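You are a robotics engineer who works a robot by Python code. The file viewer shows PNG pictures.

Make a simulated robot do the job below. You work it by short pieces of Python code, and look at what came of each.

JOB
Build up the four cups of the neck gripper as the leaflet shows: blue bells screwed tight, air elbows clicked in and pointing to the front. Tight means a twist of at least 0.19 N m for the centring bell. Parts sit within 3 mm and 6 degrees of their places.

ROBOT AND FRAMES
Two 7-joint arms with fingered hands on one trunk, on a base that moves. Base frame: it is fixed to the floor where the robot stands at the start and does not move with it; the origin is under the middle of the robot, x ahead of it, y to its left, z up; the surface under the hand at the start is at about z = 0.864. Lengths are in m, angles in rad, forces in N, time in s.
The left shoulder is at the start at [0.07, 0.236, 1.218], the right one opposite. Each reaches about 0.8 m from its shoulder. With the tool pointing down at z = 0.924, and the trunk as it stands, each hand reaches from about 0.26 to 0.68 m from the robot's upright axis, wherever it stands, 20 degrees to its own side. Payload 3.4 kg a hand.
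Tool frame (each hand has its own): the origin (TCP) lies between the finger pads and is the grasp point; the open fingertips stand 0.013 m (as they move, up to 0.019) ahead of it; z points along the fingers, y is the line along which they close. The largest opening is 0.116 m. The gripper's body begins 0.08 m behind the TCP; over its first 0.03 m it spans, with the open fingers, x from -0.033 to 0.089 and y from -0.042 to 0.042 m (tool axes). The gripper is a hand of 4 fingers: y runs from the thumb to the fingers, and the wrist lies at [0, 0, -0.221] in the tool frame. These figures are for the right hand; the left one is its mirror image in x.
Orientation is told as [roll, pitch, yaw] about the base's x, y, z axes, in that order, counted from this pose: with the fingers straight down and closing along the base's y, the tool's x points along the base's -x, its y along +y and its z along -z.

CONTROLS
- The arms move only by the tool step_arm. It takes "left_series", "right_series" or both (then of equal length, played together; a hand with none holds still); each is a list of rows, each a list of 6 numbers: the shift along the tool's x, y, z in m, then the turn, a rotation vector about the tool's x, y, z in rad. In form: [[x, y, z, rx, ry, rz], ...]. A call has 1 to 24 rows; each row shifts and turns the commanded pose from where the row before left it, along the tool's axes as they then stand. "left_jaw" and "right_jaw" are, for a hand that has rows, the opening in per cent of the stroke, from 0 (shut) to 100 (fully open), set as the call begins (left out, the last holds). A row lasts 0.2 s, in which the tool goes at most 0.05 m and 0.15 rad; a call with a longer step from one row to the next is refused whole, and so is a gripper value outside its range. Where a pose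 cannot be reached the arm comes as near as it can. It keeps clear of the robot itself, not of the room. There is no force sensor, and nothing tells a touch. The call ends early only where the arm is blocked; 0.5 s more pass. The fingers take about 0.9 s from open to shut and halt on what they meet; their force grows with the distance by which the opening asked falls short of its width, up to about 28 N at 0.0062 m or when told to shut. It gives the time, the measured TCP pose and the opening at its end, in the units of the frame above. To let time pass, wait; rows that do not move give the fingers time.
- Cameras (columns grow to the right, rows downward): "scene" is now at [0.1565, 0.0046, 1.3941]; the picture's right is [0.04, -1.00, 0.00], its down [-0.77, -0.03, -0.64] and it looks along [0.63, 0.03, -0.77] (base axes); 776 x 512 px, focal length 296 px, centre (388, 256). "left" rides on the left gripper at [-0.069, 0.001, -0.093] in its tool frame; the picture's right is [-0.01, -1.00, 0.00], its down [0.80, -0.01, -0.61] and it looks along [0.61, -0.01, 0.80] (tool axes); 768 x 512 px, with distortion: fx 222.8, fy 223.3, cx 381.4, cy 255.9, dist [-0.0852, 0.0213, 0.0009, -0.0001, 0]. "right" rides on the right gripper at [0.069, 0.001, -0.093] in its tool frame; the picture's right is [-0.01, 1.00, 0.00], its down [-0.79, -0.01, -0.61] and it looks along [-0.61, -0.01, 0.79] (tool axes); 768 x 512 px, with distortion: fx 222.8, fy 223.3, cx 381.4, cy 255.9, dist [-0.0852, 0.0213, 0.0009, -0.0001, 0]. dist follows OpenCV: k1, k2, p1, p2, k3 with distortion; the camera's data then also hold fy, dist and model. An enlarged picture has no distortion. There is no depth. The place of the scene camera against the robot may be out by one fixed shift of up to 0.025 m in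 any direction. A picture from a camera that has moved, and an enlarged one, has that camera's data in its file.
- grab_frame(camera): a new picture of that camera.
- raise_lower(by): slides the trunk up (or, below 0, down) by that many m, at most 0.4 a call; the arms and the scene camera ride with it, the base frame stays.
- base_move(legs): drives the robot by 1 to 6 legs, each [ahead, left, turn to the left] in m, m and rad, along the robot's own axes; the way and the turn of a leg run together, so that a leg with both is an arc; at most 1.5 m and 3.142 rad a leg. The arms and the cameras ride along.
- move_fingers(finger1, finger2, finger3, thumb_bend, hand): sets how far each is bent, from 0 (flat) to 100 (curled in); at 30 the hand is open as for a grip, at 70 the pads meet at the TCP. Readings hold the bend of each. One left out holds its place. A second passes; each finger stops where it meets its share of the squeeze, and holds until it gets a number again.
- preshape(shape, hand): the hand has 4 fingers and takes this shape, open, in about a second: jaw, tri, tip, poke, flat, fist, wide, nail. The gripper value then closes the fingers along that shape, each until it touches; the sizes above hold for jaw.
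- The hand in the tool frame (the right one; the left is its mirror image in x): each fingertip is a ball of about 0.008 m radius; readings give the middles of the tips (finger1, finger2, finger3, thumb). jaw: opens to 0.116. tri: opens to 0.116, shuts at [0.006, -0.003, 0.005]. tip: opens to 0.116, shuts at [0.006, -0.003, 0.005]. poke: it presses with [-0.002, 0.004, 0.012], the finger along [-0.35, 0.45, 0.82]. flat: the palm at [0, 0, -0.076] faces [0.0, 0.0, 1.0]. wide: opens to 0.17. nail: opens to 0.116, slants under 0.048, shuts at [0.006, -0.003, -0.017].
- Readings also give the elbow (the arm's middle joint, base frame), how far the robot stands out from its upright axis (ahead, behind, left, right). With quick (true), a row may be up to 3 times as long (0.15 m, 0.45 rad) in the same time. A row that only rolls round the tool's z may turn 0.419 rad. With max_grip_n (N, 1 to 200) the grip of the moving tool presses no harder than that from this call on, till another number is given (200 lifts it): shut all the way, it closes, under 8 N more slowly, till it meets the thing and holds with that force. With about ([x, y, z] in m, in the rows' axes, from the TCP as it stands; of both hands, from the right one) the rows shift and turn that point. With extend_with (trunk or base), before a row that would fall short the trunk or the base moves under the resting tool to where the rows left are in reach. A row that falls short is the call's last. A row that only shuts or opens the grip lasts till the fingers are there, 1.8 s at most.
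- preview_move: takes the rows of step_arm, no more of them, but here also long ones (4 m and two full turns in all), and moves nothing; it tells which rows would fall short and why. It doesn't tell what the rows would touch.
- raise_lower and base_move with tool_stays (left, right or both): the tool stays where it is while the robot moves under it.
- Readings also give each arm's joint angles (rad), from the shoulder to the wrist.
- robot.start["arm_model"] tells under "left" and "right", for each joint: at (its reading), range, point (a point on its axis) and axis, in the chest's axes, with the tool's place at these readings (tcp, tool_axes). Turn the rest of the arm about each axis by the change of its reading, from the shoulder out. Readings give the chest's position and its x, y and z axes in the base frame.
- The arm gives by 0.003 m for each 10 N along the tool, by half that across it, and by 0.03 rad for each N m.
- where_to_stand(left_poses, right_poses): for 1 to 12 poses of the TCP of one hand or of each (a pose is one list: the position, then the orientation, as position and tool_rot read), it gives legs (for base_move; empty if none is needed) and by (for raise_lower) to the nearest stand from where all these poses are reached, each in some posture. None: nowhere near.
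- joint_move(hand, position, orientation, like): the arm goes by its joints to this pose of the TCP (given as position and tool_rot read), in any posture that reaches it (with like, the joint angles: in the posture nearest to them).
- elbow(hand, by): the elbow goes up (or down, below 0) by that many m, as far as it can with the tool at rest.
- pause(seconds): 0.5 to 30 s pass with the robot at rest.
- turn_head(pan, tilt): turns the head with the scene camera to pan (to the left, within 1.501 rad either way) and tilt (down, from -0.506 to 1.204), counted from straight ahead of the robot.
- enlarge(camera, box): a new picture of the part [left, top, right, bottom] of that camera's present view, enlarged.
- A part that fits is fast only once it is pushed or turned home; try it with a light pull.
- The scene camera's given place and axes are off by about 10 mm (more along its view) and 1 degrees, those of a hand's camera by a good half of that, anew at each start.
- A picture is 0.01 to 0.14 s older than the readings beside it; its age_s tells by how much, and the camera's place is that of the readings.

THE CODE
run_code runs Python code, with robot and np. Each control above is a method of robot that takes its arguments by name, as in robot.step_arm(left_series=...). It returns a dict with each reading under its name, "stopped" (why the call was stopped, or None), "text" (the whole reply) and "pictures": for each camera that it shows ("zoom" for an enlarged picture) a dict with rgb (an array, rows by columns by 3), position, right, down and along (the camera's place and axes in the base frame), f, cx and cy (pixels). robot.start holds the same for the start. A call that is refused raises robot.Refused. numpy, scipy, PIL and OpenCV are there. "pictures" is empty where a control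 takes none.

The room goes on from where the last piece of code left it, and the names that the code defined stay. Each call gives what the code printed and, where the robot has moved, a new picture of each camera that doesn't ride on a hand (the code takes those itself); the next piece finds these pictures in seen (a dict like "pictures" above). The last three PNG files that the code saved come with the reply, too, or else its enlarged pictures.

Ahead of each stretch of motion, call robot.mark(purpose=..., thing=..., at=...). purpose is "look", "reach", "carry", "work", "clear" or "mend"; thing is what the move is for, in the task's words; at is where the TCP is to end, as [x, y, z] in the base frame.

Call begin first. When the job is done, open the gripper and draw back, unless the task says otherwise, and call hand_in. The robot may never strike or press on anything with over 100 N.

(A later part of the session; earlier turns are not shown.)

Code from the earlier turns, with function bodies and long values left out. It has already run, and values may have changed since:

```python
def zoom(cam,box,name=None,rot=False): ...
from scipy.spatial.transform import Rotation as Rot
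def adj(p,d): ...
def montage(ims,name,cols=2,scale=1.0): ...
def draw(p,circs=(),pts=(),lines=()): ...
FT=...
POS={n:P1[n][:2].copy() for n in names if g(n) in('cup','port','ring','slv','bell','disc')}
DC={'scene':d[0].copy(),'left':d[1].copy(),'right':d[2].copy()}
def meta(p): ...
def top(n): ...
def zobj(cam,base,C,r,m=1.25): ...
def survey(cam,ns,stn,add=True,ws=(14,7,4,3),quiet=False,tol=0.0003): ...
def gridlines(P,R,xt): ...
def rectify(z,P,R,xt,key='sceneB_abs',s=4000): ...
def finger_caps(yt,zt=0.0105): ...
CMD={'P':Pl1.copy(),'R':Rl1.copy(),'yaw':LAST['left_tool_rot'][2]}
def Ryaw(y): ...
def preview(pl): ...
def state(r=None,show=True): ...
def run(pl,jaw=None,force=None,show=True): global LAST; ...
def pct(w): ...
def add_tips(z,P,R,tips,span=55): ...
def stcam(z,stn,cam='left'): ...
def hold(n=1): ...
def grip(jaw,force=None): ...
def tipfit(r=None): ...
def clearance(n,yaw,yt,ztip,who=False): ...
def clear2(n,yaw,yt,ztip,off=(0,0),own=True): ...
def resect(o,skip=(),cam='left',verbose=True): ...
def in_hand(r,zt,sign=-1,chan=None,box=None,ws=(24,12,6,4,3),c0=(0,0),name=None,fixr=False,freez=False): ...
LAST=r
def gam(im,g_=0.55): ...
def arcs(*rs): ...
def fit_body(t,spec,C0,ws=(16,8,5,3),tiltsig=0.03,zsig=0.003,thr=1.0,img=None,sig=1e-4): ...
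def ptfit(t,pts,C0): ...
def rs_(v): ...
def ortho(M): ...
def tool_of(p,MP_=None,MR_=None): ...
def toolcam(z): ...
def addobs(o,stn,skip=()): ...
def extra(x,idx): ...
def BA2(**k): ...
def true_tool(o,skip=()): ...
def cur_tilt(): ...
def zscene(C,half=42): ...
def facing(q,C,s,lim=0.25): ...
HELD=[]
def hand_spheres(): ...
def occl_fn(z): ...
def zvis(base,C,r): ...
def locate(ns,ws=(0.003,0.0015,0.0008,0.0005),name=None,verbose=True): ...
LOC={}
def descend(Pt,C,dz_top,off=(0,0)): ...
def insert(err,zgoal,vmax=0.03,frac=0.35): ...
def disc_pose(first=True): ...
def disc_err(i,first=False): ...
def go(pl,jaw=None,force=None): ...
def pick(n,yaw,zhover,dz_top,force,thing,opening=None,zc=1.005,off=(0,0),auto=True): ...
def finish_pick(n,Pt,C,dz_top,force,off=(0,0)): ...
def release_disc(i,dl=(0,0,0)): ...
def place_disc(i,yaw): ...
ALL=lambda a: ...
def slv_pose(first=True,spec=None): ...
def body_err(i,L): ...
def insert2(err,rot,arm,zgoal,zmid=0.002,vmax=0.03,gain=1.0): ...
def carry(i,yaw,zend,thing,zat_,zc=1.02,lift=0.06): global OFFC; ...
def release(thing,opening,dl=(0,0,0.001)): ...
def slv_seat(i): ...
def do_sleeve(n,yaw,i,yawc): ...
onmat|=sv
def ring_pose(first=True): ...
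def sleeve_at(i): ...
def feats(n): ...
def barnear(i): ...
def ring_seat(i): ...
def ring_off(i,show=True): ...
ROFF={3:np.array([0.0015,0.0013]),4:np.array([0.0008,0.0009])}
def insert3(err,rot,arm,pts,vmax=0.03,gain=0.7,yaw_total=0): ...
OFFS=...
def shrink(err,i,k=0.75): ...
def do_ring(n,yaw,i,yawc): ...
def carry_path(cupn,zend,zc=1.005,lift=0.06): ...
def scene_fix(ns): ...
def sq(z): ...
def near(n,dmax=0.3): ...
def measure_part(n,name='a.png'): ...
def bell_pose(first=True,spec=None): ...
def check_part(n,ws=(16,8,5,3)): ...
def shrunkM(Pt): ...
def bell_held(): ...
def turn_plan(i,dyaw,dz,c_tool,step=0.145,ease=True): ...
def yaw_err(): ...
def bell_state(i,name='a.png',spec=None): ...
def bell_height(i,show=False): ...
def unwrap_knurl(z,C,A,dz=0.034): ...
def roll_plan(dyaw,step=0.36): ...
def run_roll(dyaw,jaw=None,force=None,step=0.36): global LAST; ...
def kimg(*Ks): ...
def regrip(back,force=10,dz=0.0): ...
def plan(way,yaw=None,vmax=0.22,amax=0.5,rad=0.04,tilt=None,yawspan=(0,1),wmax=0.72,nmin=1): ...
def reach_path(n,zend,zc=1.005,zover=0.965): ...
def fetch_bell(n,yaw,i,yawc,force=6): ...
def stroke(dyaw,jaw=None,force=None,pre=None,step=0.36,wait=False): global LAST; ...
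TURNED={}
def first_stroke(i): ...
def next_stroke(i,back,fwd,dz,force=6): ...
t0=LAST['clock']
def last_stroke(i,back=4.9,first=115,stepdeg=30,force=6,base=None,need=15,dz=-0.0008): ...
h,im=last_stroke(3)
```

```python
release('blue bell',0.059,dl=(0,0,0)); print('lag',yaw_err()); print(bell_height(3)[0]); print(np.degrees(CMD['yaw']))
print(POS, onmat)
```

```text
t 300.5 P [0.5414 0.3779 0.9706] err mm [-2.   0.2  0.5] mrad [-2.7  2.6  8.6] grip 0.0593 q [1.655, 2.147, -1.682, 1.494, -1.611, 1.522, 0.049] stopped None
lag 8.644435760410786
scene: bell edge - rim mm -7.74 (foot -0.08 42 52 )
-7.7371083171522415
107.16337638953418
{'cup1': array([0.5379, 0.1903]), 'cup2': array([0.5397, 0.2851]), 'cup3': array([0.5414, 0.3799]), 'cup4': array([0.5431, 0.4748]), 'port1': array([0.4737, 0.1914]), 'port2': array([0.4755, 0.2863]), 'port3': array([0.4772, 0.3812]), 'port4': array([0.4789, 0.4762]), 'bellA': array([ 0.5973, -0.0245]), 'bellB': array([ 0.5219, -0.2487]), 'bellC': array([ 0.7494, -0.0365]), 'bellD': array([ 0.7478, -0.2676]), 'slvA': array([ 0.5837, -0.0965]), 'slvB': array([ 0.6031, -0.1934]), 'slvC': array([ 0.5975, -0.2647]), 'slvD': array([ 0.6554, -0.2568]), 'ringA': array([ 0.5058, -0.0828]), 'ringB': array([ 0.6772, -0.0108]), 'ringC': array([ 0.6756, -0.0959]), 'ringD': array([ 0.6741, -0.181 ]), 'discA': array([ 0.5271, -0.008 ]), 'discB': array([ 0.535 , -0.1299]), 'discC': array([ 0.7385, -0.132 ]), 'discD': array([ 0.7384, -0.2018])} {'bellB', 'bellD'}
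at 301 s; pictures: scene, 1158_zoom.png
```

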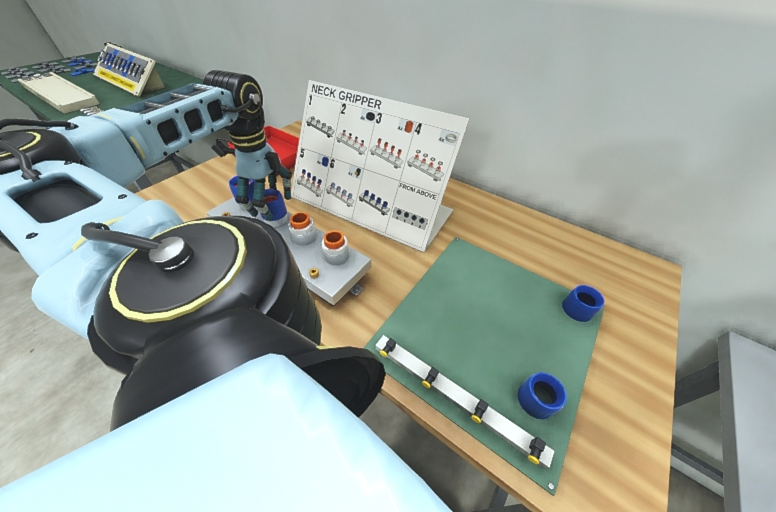

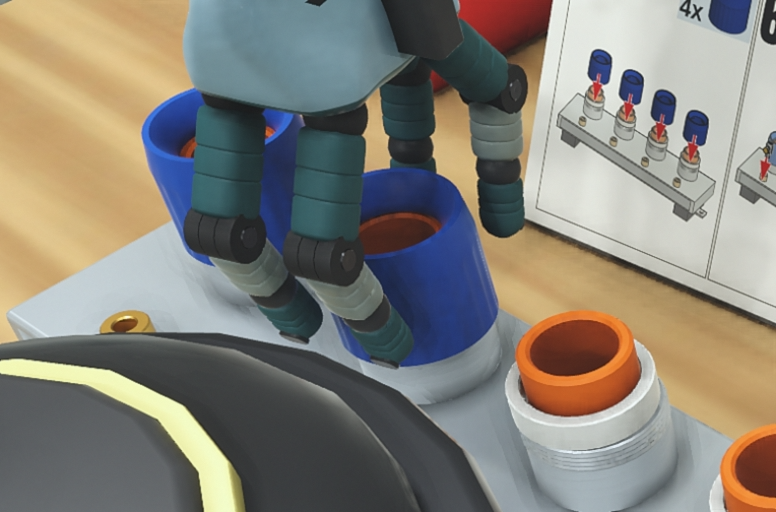

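```python
E=fetch_bell('bellD',170,2,250); print(E)
```

```text
21 every row is in reach
t 306.1 P [ 0.7526 -0.2658  0.9348] err mm [2.3 2.3 0.1] mrad [ 2.9 -2.   3.9] grip 0.0614 q [1.454, 0.351, -1.555, 0.885, -1.646, 1.482, 2.33] stopped None
locate {'bellD': [(54, 59)]} P [ 0.7523 -0.2659  0.9351] true-cmd mm [2.03 2.2  0.39] tilt mrad [ 5.3 -1.5  5.5]
bellD moved mm [ 0. -0.] r 27.11 85 0.075 | part - tcp mm [ -4.5  -1.7 -24.6]
t 307.7 P [ 0.7505 -0.2663  0.8932] err mm [2.  2.5 0.6] mrad [ 2.9 -2.   3.9] grip 0.0614 q [1.386, 0.319, -1.573, 0.829, -1.665, 1.408, 2.311] stopped None
between fingers mm [ -3.8   1.5 -17.9] 37 0.083
not gripped
None
at 308 s; pictures: scene, b.png, a.png
```

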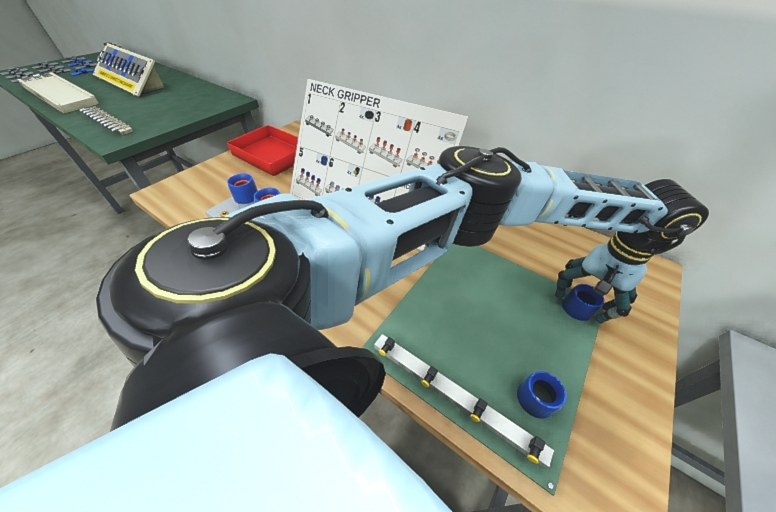

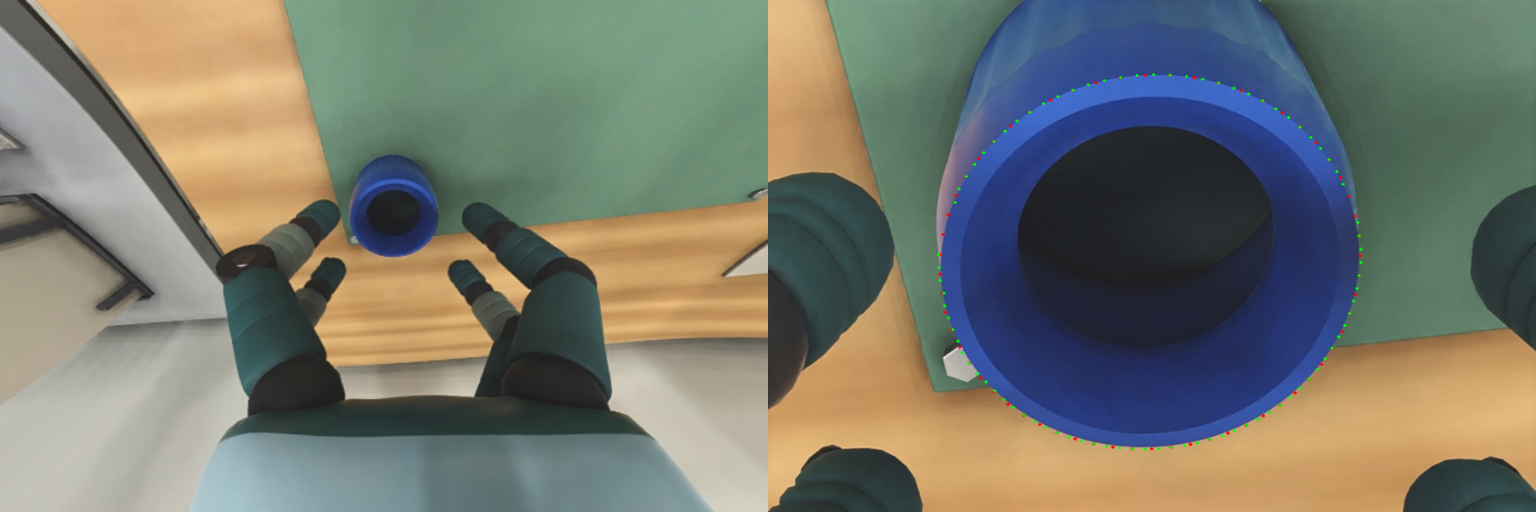

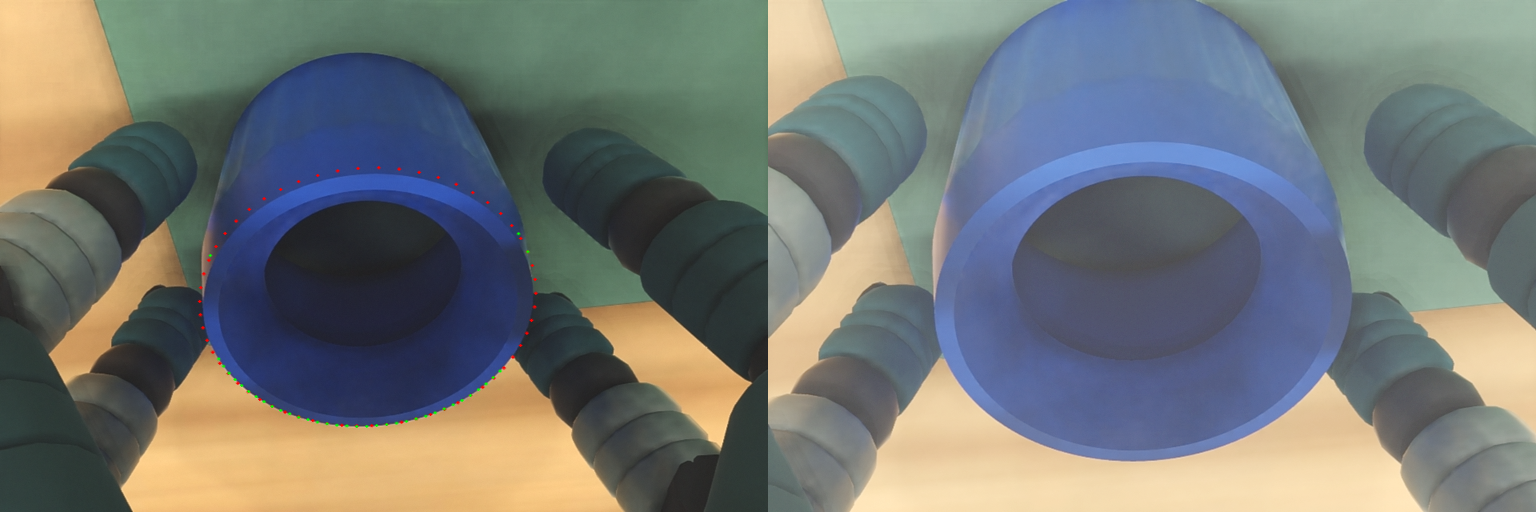

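```python
run([(CMD['P']+[-0.0027,-0.0013,-0.0003],CMD['R'].copy(),CMD['yaw'])],jaw=0,force=6); print(LAST['left_fingertips'],tipfit()); onmat.discard('bellD')
C_,A_,im=bell_pose(); HELD[:]=bell_held()
montage([im,gam(zoom('left',[320,180,485,320]))],'a.png')
```

```text
t 308.6 P [ 0.7457 -0.2689  0.8936] err mm [-0.1  1.2  1.3] mrad [ 2.9 -2.   3.9] grip 0.0446 q [1.386, 0.332, -1.574, 0.859, -1.669, 1.408, 2.33] stopped None
[[-0.0176, 0.0314, 0.004], [0.0189, 0.0317, 0.005], [0.0174, -0.0311, 0.0052], [-0.0196, -0.0288, 0.0044]] (array([0.0009, 0.0007]), np.float64(0.027858502673381046), np.float64(0.0046500000000000005))
body mm [  0.84   0.39 -17.  ] tilt deg [-0.3 -0.1] n [101, 31, 34, 20] med mm 0.049
at 309 s; pictures: scene, a.png
```

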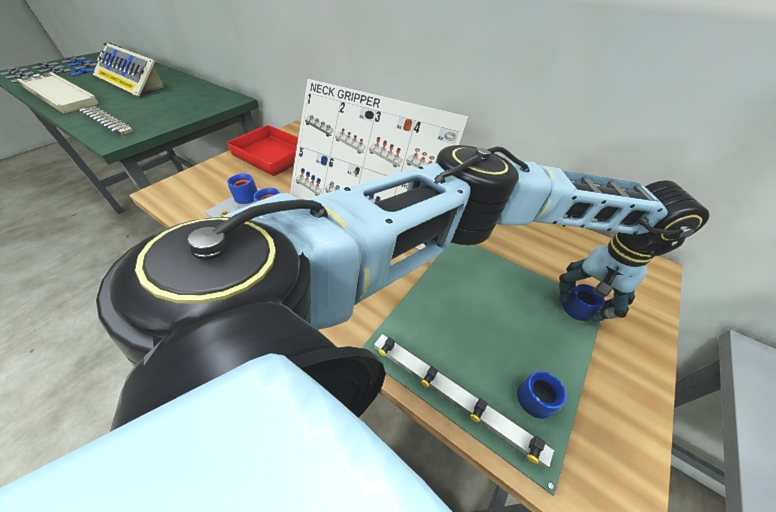

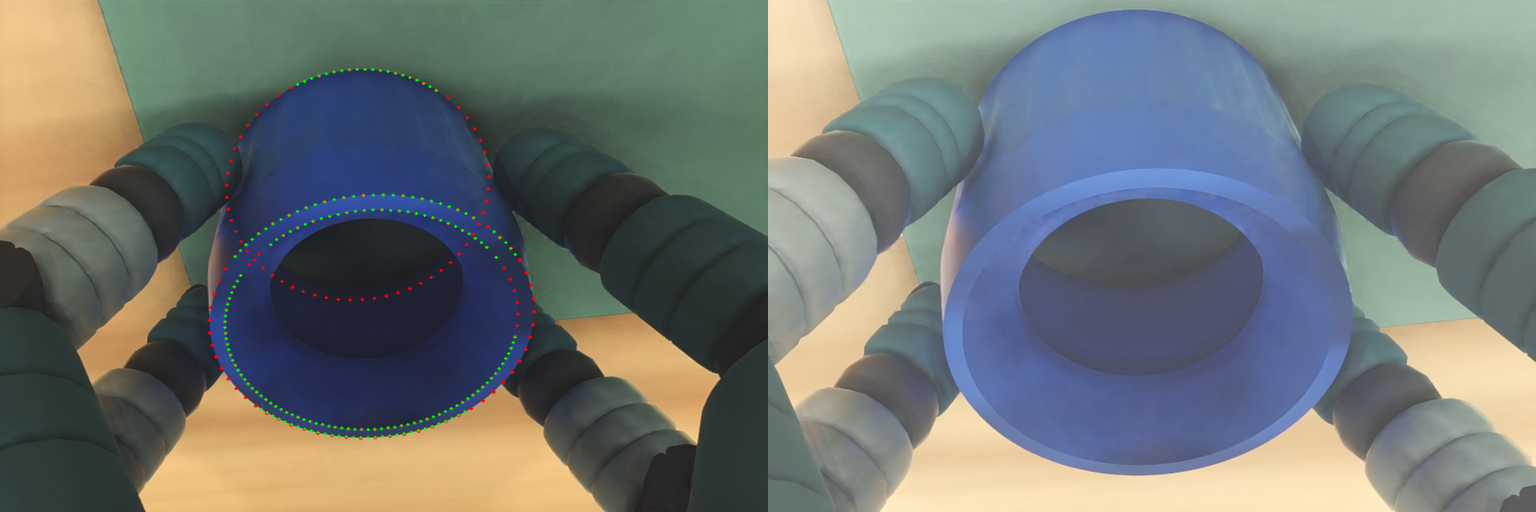

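```python
def bring_bell(i,yawc):
    carry(i,yawc,1.009,'blue bell',0.968,zc=1.04,lift=0.07)
    locate(barnear(i)); C_,A_,im=bell_pose(False); E=body_err(i,0.0462)
    zz=zoom('left',[345,140,465,220]); q=adj(zz,DC['left']+LOC['v']); c=top('cup%d'%i)
    montage([im,draw(q,[(np.r_[c[:2],0.9201],0.0257),(c,0.0254,(0,0,255)),(c+[0,0,0.0103],0.0254,(0,255,0))]),LOC['base'],zscene(c+[0,0,0.02])],'c.png')
    return E
E=bring_bell(2,250); print(E, ROFF, OFFS)
```

```text
19 every row is in reach
t 313.7 P [0.5424 0.2828 1.0072] err mm [ 0.8 -0.4 -1.4] mrad [-2.3  0.9  5.9] grip 0.0404 q [1.618, 2.208, -1.553, 1.871, -1.583, 1.634, 2.854] stopped None
[[-0.019, 0.0282, 0.0038], [0.019, 0.0296, 0.0055], [0.0196, -0.027, 0.0052], [-0.0195, -0.0273, 0.0043]]
locate {'port1': [(8, 8), (25, 25), (39, 39)], 'port2': [(25, 25), (25, 25), (60, 60)], 'port3': [(11, 11), (11, 11)]} P [0.5418 0.2859 1.0077] true-cmd mm [ 0.21  2.74 -0.94] tilt mrad [2.5 2.7 5.5]
body mm [  0.98   0.5  -17.25] tilt deg [-0.4  0. ] n [120, 29, 27, 20] med mm 0.039
bottom - rim mm [ 3.15  1.56 29.21] lean deg [-0.02  0.24]
(array([0.0032, 0.0016, 0.0292]), array([-0.0003,  0.0042,  0.    ]), array([ 0.001 ,  0.0007, -0.029 ])) {3: array([0.0015, 0.0013]), 4: array([0.0008, 0.0009]), 2: array([0.0004, 0.0005]), 1: array([-0.0002, -0.0005])} {1: array([-0.0018,  0.002 ,  0.0004]), 2: array([-0.0019,  0.0019,  0.0004]), 3: array([-0.002 ,  0.0022,  0.0004]), 4: array([-0.0022,  0.003 ,  0.0004])}
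at 314 s; pictures: scene, c.png
```

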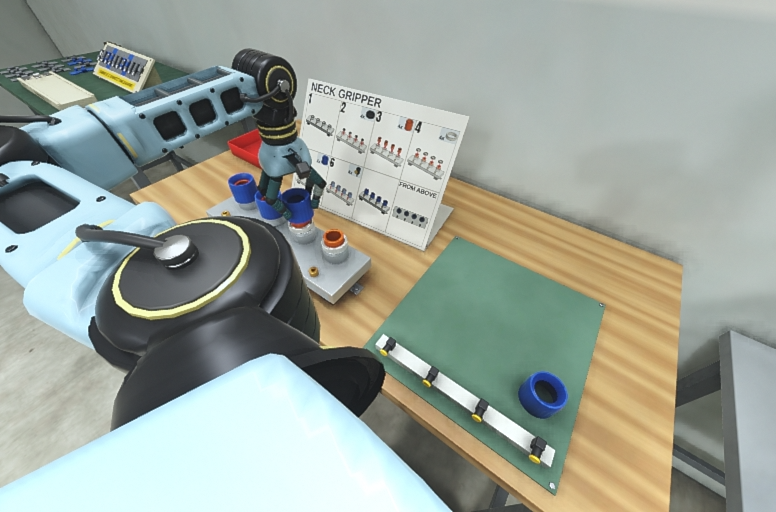

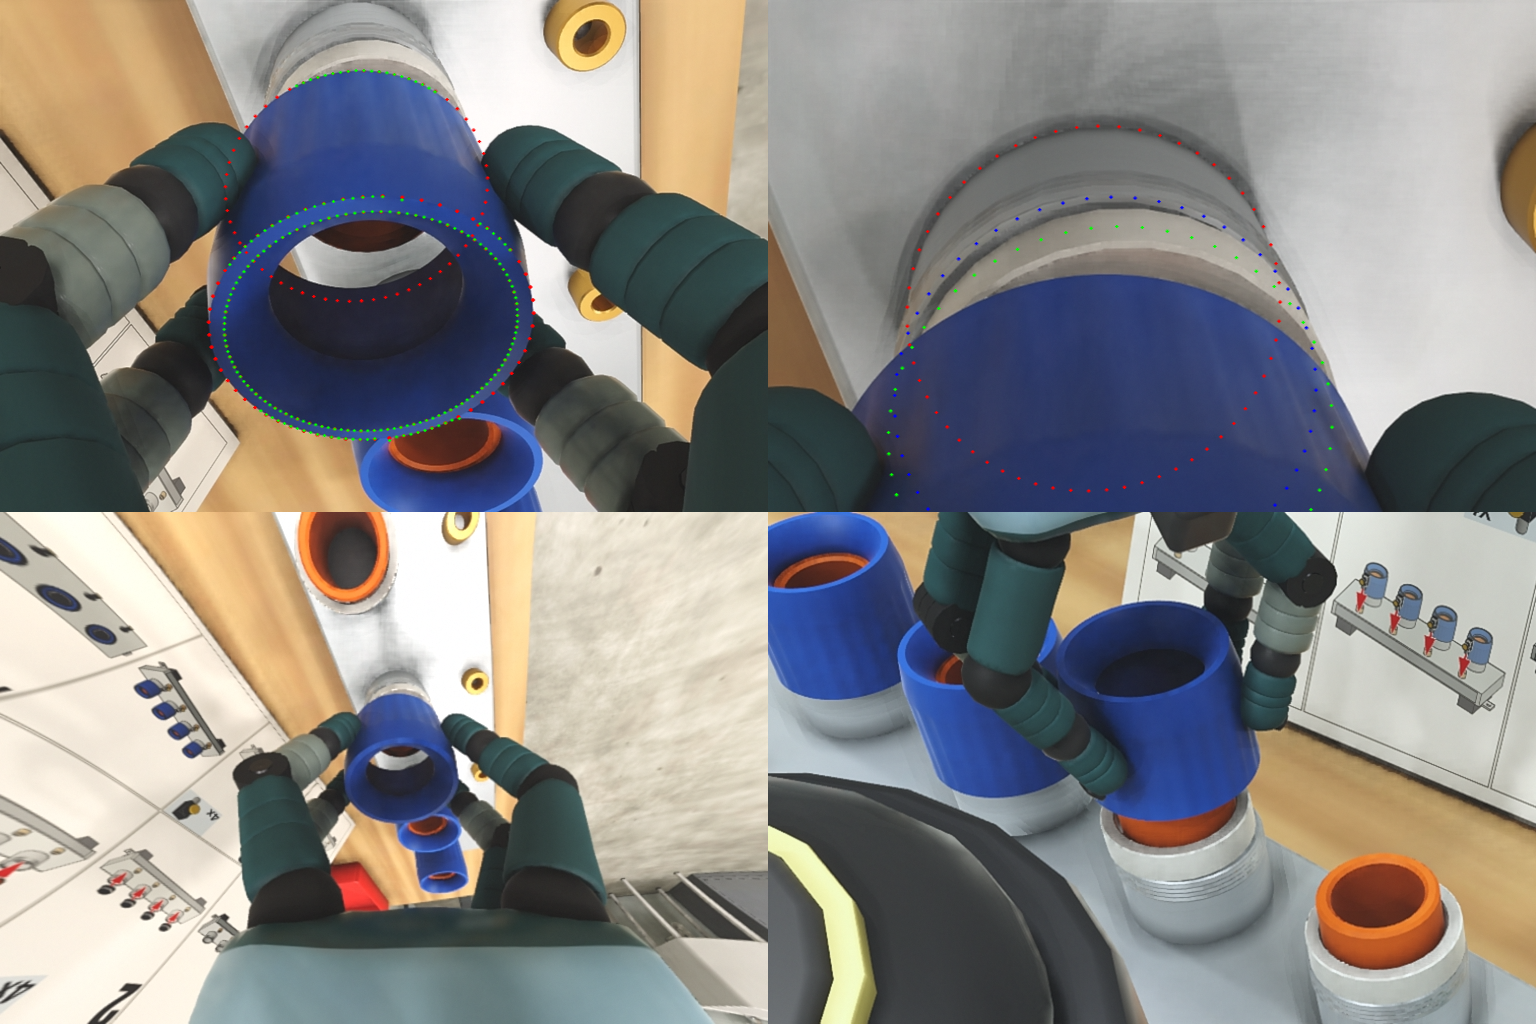

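```python
err,rot,arm=E; rx,ry=ROFF[2]
insert3(shrink(err,2,0.6),rot,arm,[(rx,ry,0.026),(rx,ry,0.0135)],vmax=0.03)
E,im=bell_state(2)
```

```text
t 315.0 P [0.5389 0.284  0.9928] err mm [-1.3  1.4  0.7] mrad [-2.7 -0.8  5.9] grip 0.0404 q [1.609, 2.218, -1.595, 1.881, -1.593, 1.587, 2.854] stopped None
locate {'port1': [(5, 5), (23, 23), (29, 29)], 'port2': [(25, 25), (25, 25), (60, 60)], 'port3': [(19, 19), (10, 10), (34, 34)]} P [0.5394 0.2851 0.9927] true-cmd mm [-0.76  2.52  0.62] tilt mrad [3.3 5.  5.5]
body mm [  1.     0.49 -17.23] tilt deg [-0.4  0. ] n [120, 30, 26, 20] med mm 0.037
bottom - rim mm [ 0.73  0.83 14.24] lean deg [-0.07  0.13]
tips [[-0.019, 0.0282, 0.0038], [0.019, 0.0296, 0.0055], [0.0196, -0.027, 0.0052], [-0.0195, -0.0273, 0.0043]] | yaw lag mrad read 5.9 cam 5.5
at 315 s; pictures: scene, a.png
```

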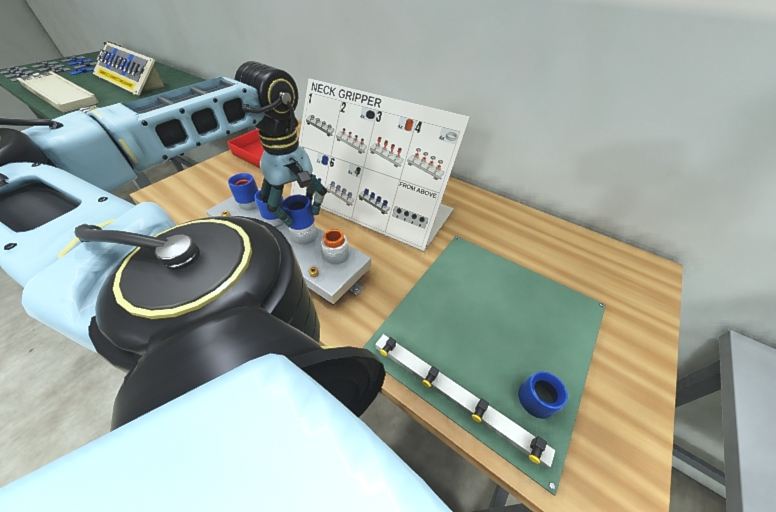

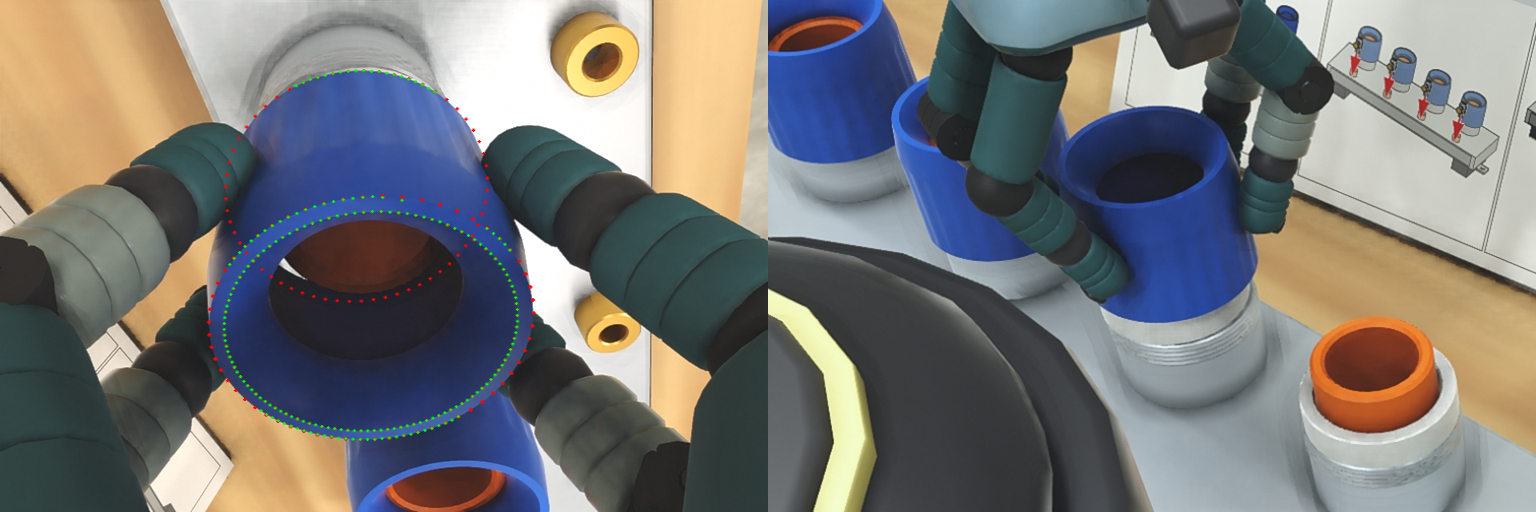

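```python
def lower_bell(i,E,k=0.4):
    err,rot,arm=E; rx,ry=ROFF[i]; e=shrink(err,i,k); p0=CMD['P'].copy()
    pts=[(rx,ry,0.012),(rx,ry,0.0075),(0,0,0.0025),(0,0,-0.002)]
    W=[p0]+[p0+np.array(p)-e for p in pts]; zs=np.array([w[2] for w in W]); n=5; pl=[]
    for k_ in range(1,n+1):
        u=k_/n; z_=zs[0]+(zs[-1]-zs[0])*(0.5*u+0.5*u*u*(3-2*u))
        pl.append((np.array([np.interp(-z_,-zs,[w[j] for w in W]) for j in(0,1)]+[z_]),CMD['R'].copy(),CMD['yaw']))
    run(pl)
lower_bell(2,E)
E,im=bell_state(2); print(bell_height(2)[0])
```

```text
t 316.5 P [0.539  0.2822 0.9783] err mm [-0.9  0.1  2.4] mrad [-0.9 -4.6  6.9] grip 0.0406 q [1.6, 2.222, -1.637, 1.883, -1.604, 1.532, 2.855] stopped None
locate {'port1': [(20, 20), (17, 17)], 'port2': [(25, 25), (25, 25), (60, 60)], 'port3': [(12, 12), (12, 12), (34, 34)]} P [0.5385 0.2844 0.978 ] true-cmd mm [-1.35  2.38  2.05] tilt mrad [3.8 0.5 6.2]
body mm [  0.6    1.19 -19.49] tilt deg [2.  0.7] n [119, 31, 23, 20] med mm 0.038
bottom - rim mm [-1.13  0.69  1.81] lean deg [-1.56 -1.65]
tips [[-0.019, 0.0282, 0.0038], [0.0193, 0.0287, 0.0044], [0.0192, -0.0292, 0.0055], [-0.0195, -0.0269, 0.0051]] | yaw lag mrad read 6.9 cam 6.2
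scene: bell edge - rim mm -0.09 (foot 1.25 56 56 )
-0.0880766678439393
at 317 s; pictures: scene, a.png
```

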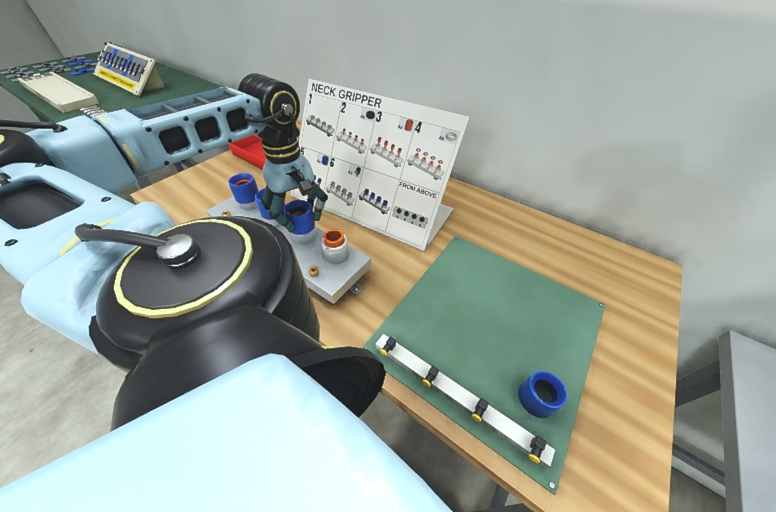

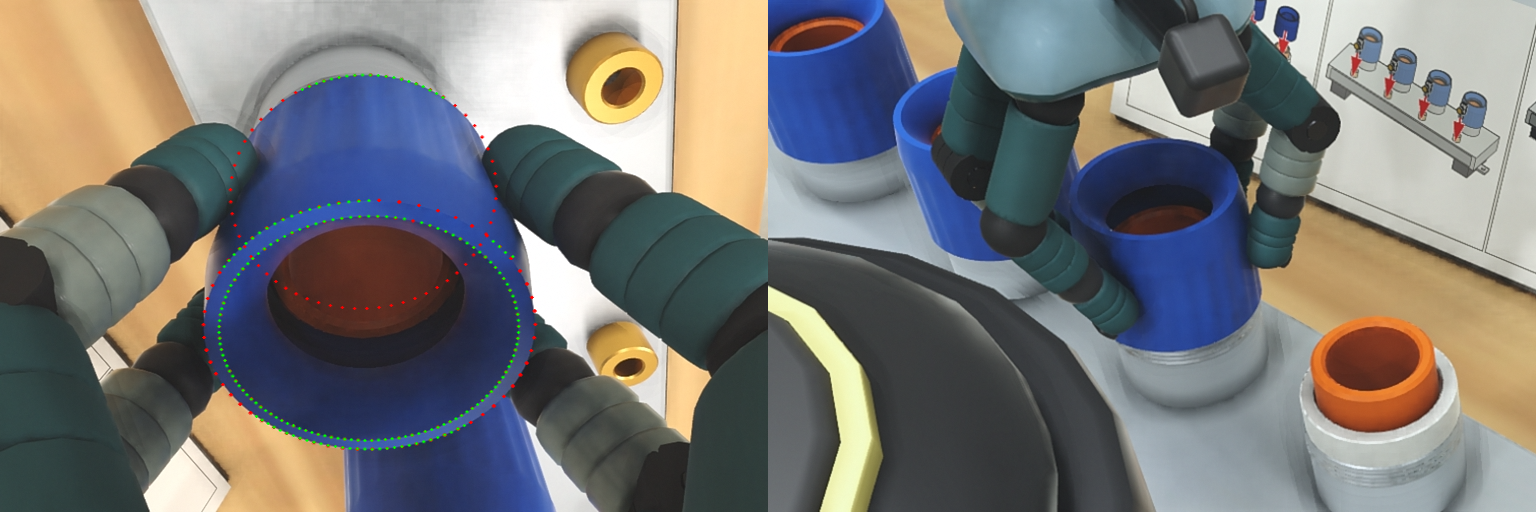

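```python
print(FT)
a=gam(zoom('left',[355,215,455,300])); b=robot.grab_frame(camera='scene')['pictures']['scene']
z=zobj('scene',b,top('cup2')+[0,0,0.035],0.012); z2=zobj('scene',b,top('cup2')+[0,0,0.0],0.015)
montage([a,gam(z),gam(z2),gam(zoom('left',[345,160,465,240]))],'a.png')
```

```text
{'cupin': ['cup', 0.02106121178365812, 0.9494954597492704, 1, None], 'portin': ['port', 0.004868833576266925, 0.9324472867509408, 1, None], 'portout': ['port', 0.0085, 0.9324472867509408, 0, None], 'ringout': ['ring', 0.025384842082939573, 0.8747943901171858, -1, None], 'ringin': ['ring', 0.020318879698221274, 0.8747943901171858, 1, None], 'slvout': ['slv', 0.019696791697723155, 0.9042164284464671, -1, [1, 0, -1]], 'slvin': ['slv', 0.015, 0.9042164284464671, 1, None], 'bellout': ['bell', 0.02709761635910149, 0.9104711874853563, -1, [0, 0, 1]], 'disctop': ['disc', 0.016976883301680627, 0.8771316506586925, -1, None]}
at 317 s; pictures: a.png
```

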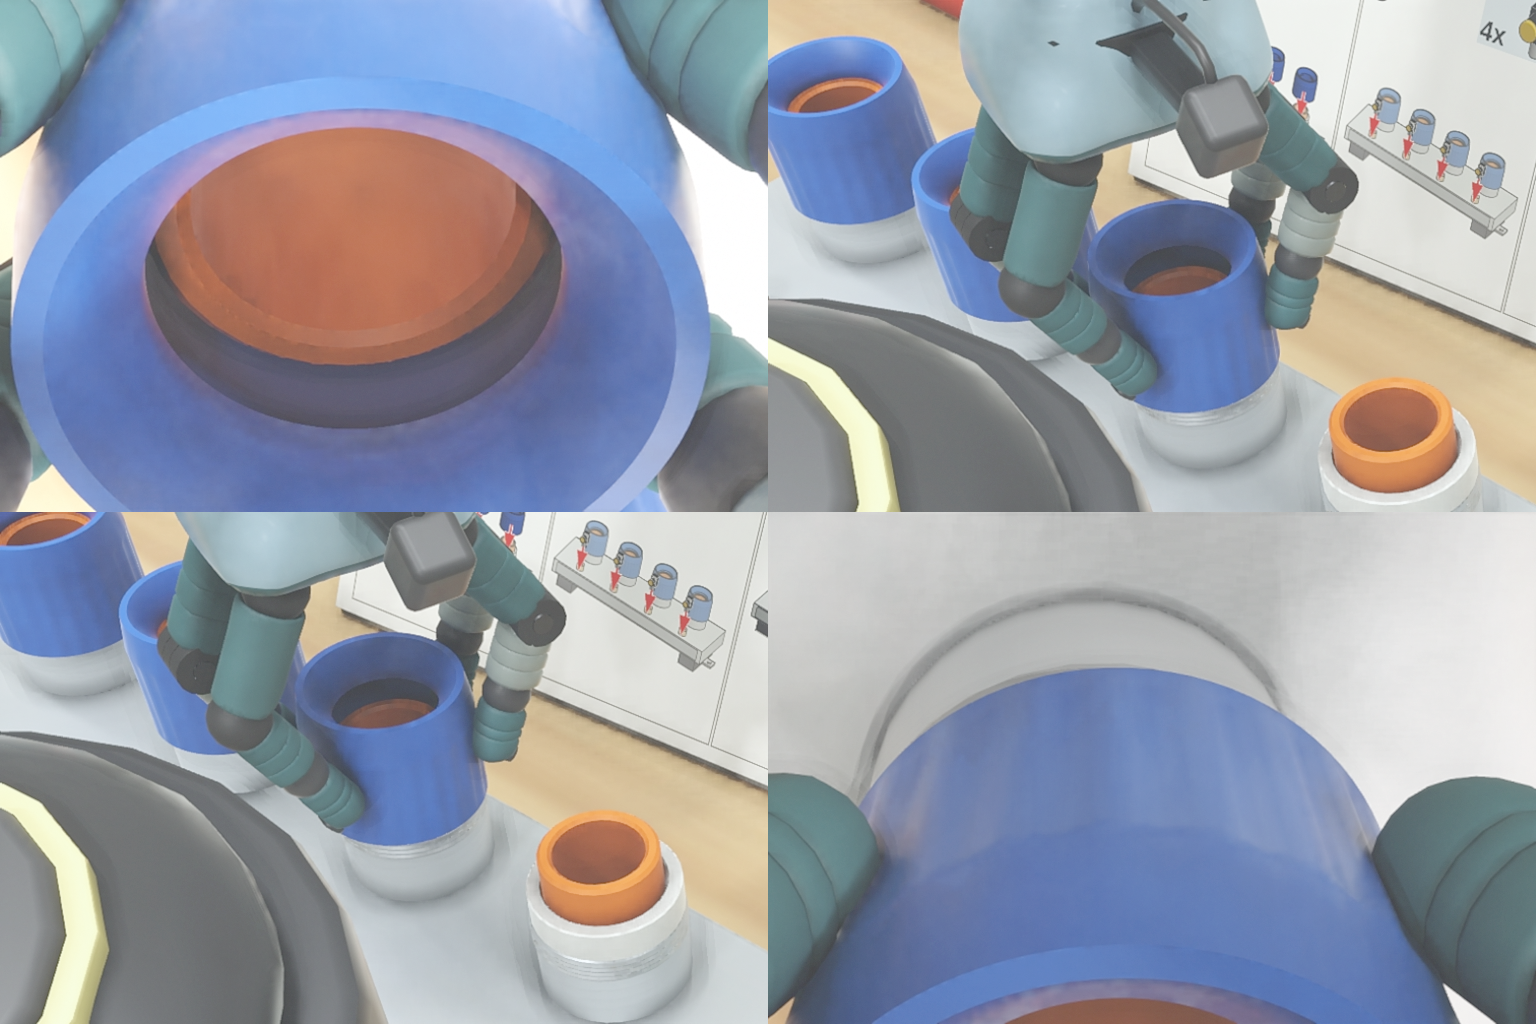

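```python
OFFS[2]=np.array([-0.0014,0.0023,0.0004])
robot.mark(purpose='work',thing='blue bell',at=[*map(float,POS['cup2']),0.975])
run(turn_plan(2,-0.7,0.0,np.array([0.001,0.0005])))
E,im=bell_state(2); print(bell_height(2)[0])
```

```text
t 318.4 P [0.5381 0.2822 0.9752] err mm [-1.8 -0.5 -0.7] mrad [-3.8 -2.2  4.9] grip 0.0418 q [1.59, 2.222, -1.634, 1.881, -1.595, 1.527, 2.152] stopped None
locate {'port1': [(7, 7), (25, 25), (37, 37)], 'port2': [(26, 26), (26, 26), (60, 60)], 'port3': [(25, 25), (25, 25), (54, 54)], 'port4': [(24, 25), (21, 25), (45, 46)]} P [0.5389 0.2849 0.9754] true-cmd mm [-1.08  2.13 -0.54] tilt mrad [0.1 1.4 6.1]
body mm [  0.78   0.29 -19.  ] tilt deg [0. 0.] n [96, 31, 22, 20] med mm 0.042
bottom - rim mm [-0.01 -0.09 -1.3 ] lean deg [-0.02 -0.07]
tips [[-0.019, 0.0282, 0.0038], [0.0193, 0.0287, 0.0044], [0.0192, -0.0292, 0.0055], [-0.0193, -0.027, 0.0038]] | yaw lag mrad read 4.9 cam 6.2
scene: bell edge - rim mm -3.0 (foot 1.23 47 56 )
-2.996433411683097
at 318 s; pictures: scene, a.png
```

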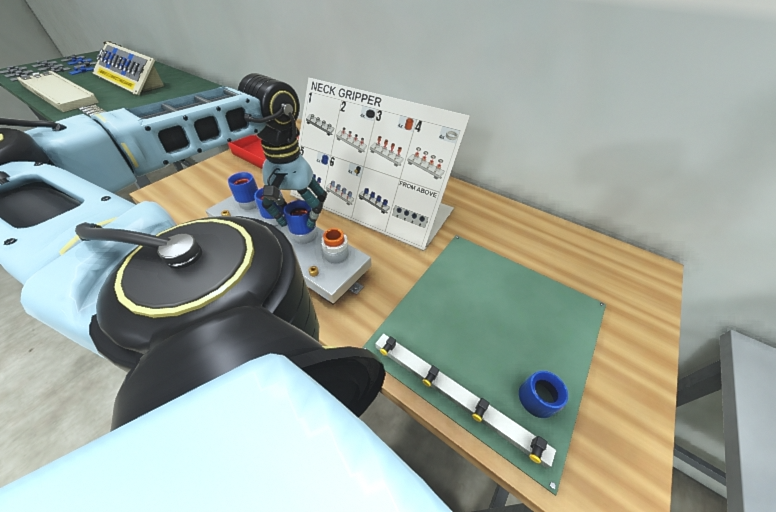

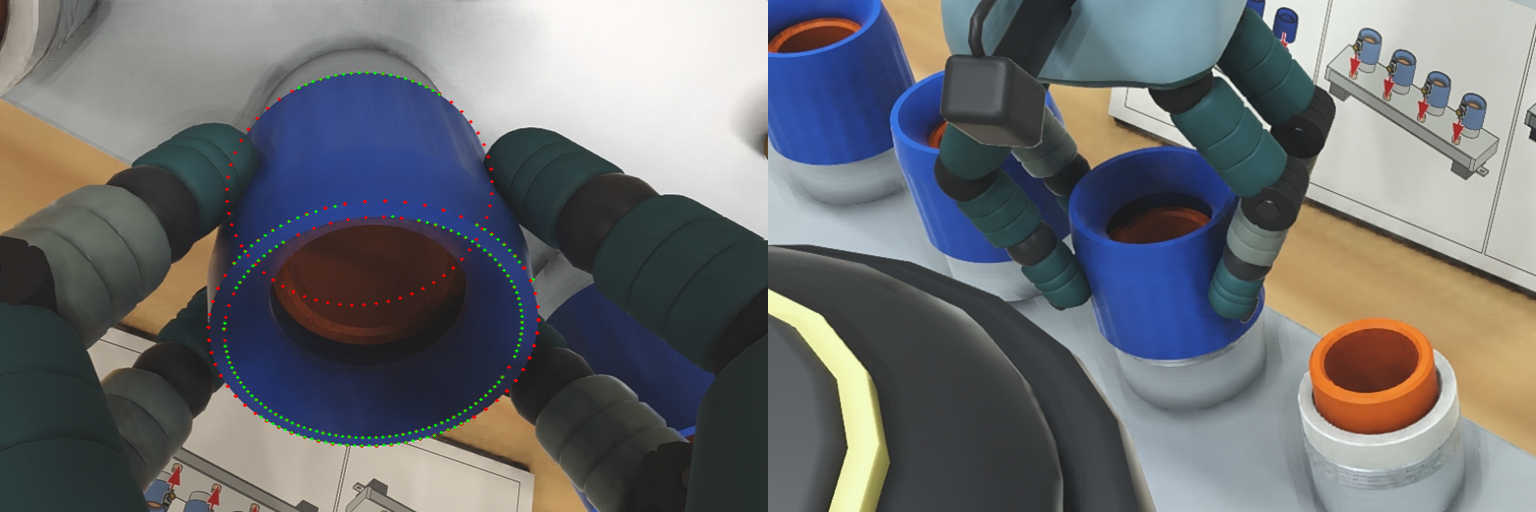

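```python
a=LAST['left_joint angles'][6]+2.85
stroke(-a,pre=[(CMD['P']+[0,0,-0.0005],Rot.from_rotvec(cur_tilt()).as_matrix()@Ryaw(CMD['yaw']-0.1),CMD['yaw']-0.1)],step=0.33); TURNED[2]=np.degrees(a+0.7)
E,im=bell_state(2,None); h1=bell_height(2)[0]
assert -3.6<E[0][2]*1e3<-2.2 and yaw_err()<15
h,im=next_stroke(2,5.7,5.7,-0.0015); E,im=bell_state(2,None)
assert -5.6<E[0][2]*1e3<-4.0 and yaw_err()<15
h,im=next_stroke(2,5.7,5.7,-0.0015); E,im=bell_state(2)
```

```text
t 322.4 P [0.5392 0.2821 0.9739] err mm [-0.7 -0.6 -1.5] mrad [ 4.8 -1.1  7.7] grip 0.0417 q [1.545, 2.217, -1.625, 1.887, -1.587, 1.496, -2.84] stopped None
   lag 7.7 [[-0.019, 0.0282, 0.0038], [0.019, 0.029, 0.0051], [0.0192, -0.0292, 0.0055], [-0.0193, -0.027, 0.0038]]
locate {'port1': [(26, 26), (26, 26), (60, 60)], 'port3': [(25, 25), (42, 42)], 'port4': [(14, 16), (7, 12), (29, 30)]} P [0.5394 0.2841 0.9741] true-cmd mm [-0.58  1.41 -1.38] tilt mrad [8.4 3.5 7. ]
body mm [  0.87   0.37 -18.79] tilt deg [-0.1 -0.5] n [107, 31, 30, 20] med mm 0.042
bottom - rim mm [-0.06 -0.16 -2.84] lean deg [-0.02  0.02]
tips [[-0.019, 0.0282, 0.0038], [0.019, 0.029, 0.0051], [0.0192, -0.0292, 0.0055], [-0.0193, -0.027, 0.0038]] | yaw lag mrad read 7.7 cam 7.0
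scene: bell edge - rim mm -4.31 (foot 1.02 48 56 )
t 327.3 P [0.5385 0.2828 0.9761] err mm [-1.4  0.1  0.7] mrad [0.2 1.4 3.9] grip 0.0591 q [1.62, 2.22, -1.651, 1.881, -1.614, 1.545, 2.85] stopped None
   lag 3.9 [[-0.0189, 0.038, 0.0043], [0.0194, 0.0382, 0.0039], [0.02, -0.0374, 0.005], [-0.0184, -0.0381, 0.0038]]
scene: bell edge - rim mm -4.5 (foot 1.18 52 56 )
t 332.6 P [0.5388 0.2834 0.9728] err mm [-1.1  0.7 -1.1] mrad [-3.7 -4.2  8.7] grip 0.0413 q [1.552, 2.22, -1.625, 1.881, -1.58, 1.501, -2.847] stopped None
   lag 8.7 [[-0.0184, 0.0289, 0.0036], [0.0194, 0.029, 0.0046], [0.0188, -0.0279, 0.0042], [-0.0185, -0.0273, 0.0044]]
turned 653
scene: bell edge - rim mm -6.26 (foot 1.04 52 56 )
locate {'port1': [(25, 25), (25, 25), (60, 60)], 'port3': [(25, 25), (42, 42)], 'port4': [(11, 16), (7, 12), (29, 29)]} P [0.539  0.2845 0.9733] true-cmd mm [-0.96  1.73 -0.6 ] tilt mrad [0.1 2.2 8.8]
body mm [  0.31   0.62 -17.61] tilt deg [-0.2  0.1] n [111, 31, 28, 20] med mm 0.039
bottom - rim mm [-0.07 -0.11 -4.75] lean deg [-0.11  0.04]
tips [[-0.0184, 0.0289, 0.0036], [0.0194, 0.029, 0.0046], [0.0188, -0.0279, 0.0042], [-0.0185, -0.0273, 0.0044]] | yaw lag mrad read 8.7 cam 8.8
t 337.5 P [0.5398 0.2838 0.9749] err mm [-0.1  1.1  1. ] mrad [-3.6 -0.4  3.9] grip 0.0593 q [1.627, 2.218, -1.662, 1.874, -1.616, 1.539, 2.845] stopped None
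   lag 3.9 [[-0.0187, 0.0378, 0.0056], [0.019, 0.0379, 0.0042], [0.0194, -0.0377, 0.0043], [-0.0178, -0.0375, 0.0039]]
scene: bell edge - rim mm -6.28 (foot 1.1 46 56 )
t 343.0 P [0.5392 0.283  0.9715] err mm [-0.7  0.3 -0.9] mrad [-2.  -2.7  6.7] grip 0.041 q [1.553, 2.22, -1.63, 1.883, -1.585, 1.496, -2.848] stopped None
   lag 6.7 [[-0.0186, 0.0289, 0.0046], [0.0184, 0.0282, 0.0051], [0.0195, -0.0278, 0.0039], [-0.0185, -0.0277, 0.0053]]
turned 980
scene: bell edge - rim mm -7.55 (foot 0.63 51 56 )
locate {'port1': [(25, 25), (25, 25), (60, 60)], 'port3': [(25, 25), (42, 42)], 'port4': [(14, 16), (8, 12), (30, 30)]} P [0.539 0.285 0.972] true-cmd mm [-0.96  2.25 -0.41] tilt mrad [1.6 3.6 5. ]
body mm [ -0.22   0.53 -16.97] tilt deg [-0.2 -0. ] n [107, 31, 25, 20] med mm 0.039
bottom - rim mm [-0.08 -0.13 -6.7 ] lean deg [-0.11 -0.05]
tips [[-0.0186, 0.0289, 0.0046], [0.0184, 0.0282, 0.0051], [0.0195, -0.0278, 0.0039], [-0.0185, -0.0277, 0.0053]] | yaw lag mrad read 6.7 cam 5.0
at 343 s; pictures: scene, a.png
```

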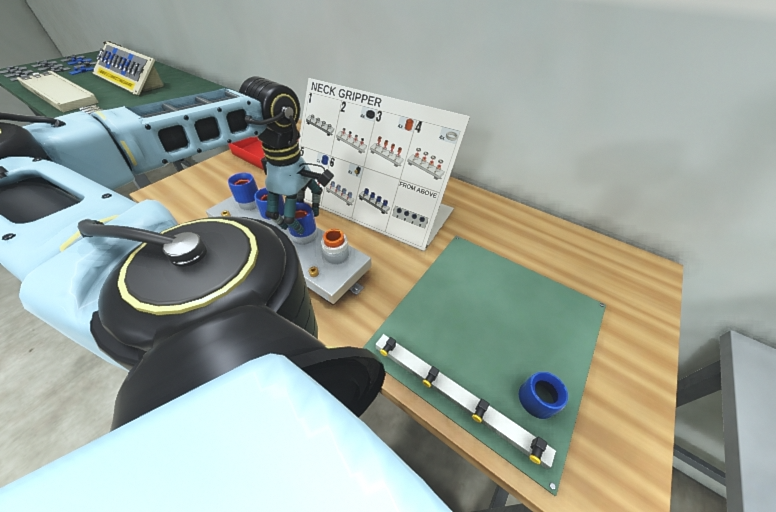

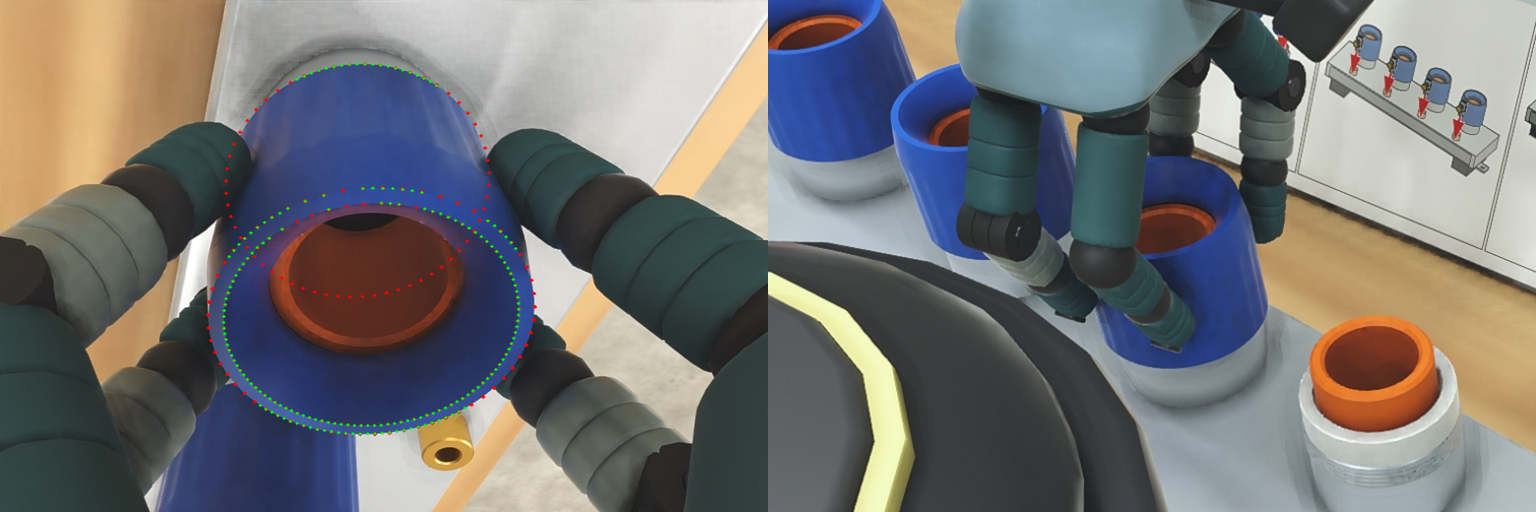

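```python
h,im=last_stroke(2,back=4.2,first=120,stepdeg=25,base=6.5)
E,im=bell_state(2)
```

```text
t 347.1 P [0.5389 0.2826 0.9715] err mm [-1.  -0.1 -0.9] mrad [-4.2 -1.4  6.7] grip 0.0594 q [1.611, 2.22, -1.663, 1.88, -1.613, 1.52, 1.353] stopped None
   lag 6.7 [[-0.0183, 0.0381, 0.0056], [0.0193, 0.0378, 0.0045], [0.0189, -0.0382, 0.004], [-0.0193, -0.0377, 0.0048]]
scene: bell edge - rim mm -7.22 (foot 0.26 50 50 )
t 350.6 P [0.5384 0.2833 0.9708] err mm [-1.5  0.6 -0.8] mrad [-0.6 -4.7 38.1] grip 0.0401 q [1.597, 2.22, -1.665, 1.881, -1.613, 1.504, -0.71] stopped None
   lag 38.1 [[-0.0188, 0.0293, 0.0042], [0.0197, 0.0277, 0.0039], [0.0193, -0.0299, 0.0051], [-0.021, -0.0259, 0.0041]]
turned 1100
scene: bell edge - rim mm -8.85 (foot 1.29 55 56 )
locate {'port1': [(14, 17), (31, 31)], 'port2': [(7, 7), (26, 26)], 'port3': [(16, 17), (23, 23)], 'port4': [(7, 7), (25, 25), (41, 41)]} P [0.5391 0.285  0.9712] true-cmd mm [-0.88  2.31 -0.48] tilt mrad [ 3.9  1.4 37.9]
body mm [ -0.58  -0.42 -17.43] tilt deg [0.1 0.1] n [88, 31, 23, 20] med mm 0.045
bottom - rim mm [ 0.06  0.06 -7.12] lean deg [-0.07 -0.08]
tips [[-0.0188, 0.0293, 0.0042], [0.0197, 0.0277, 0.0039], [0.0193, -0.0299, 0.0051], [-0.021, -0.0259, 0.0041]] | yaw lag mrad read 38.1 cam 37.9
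at 351 s; pictures: scene, a.png
```

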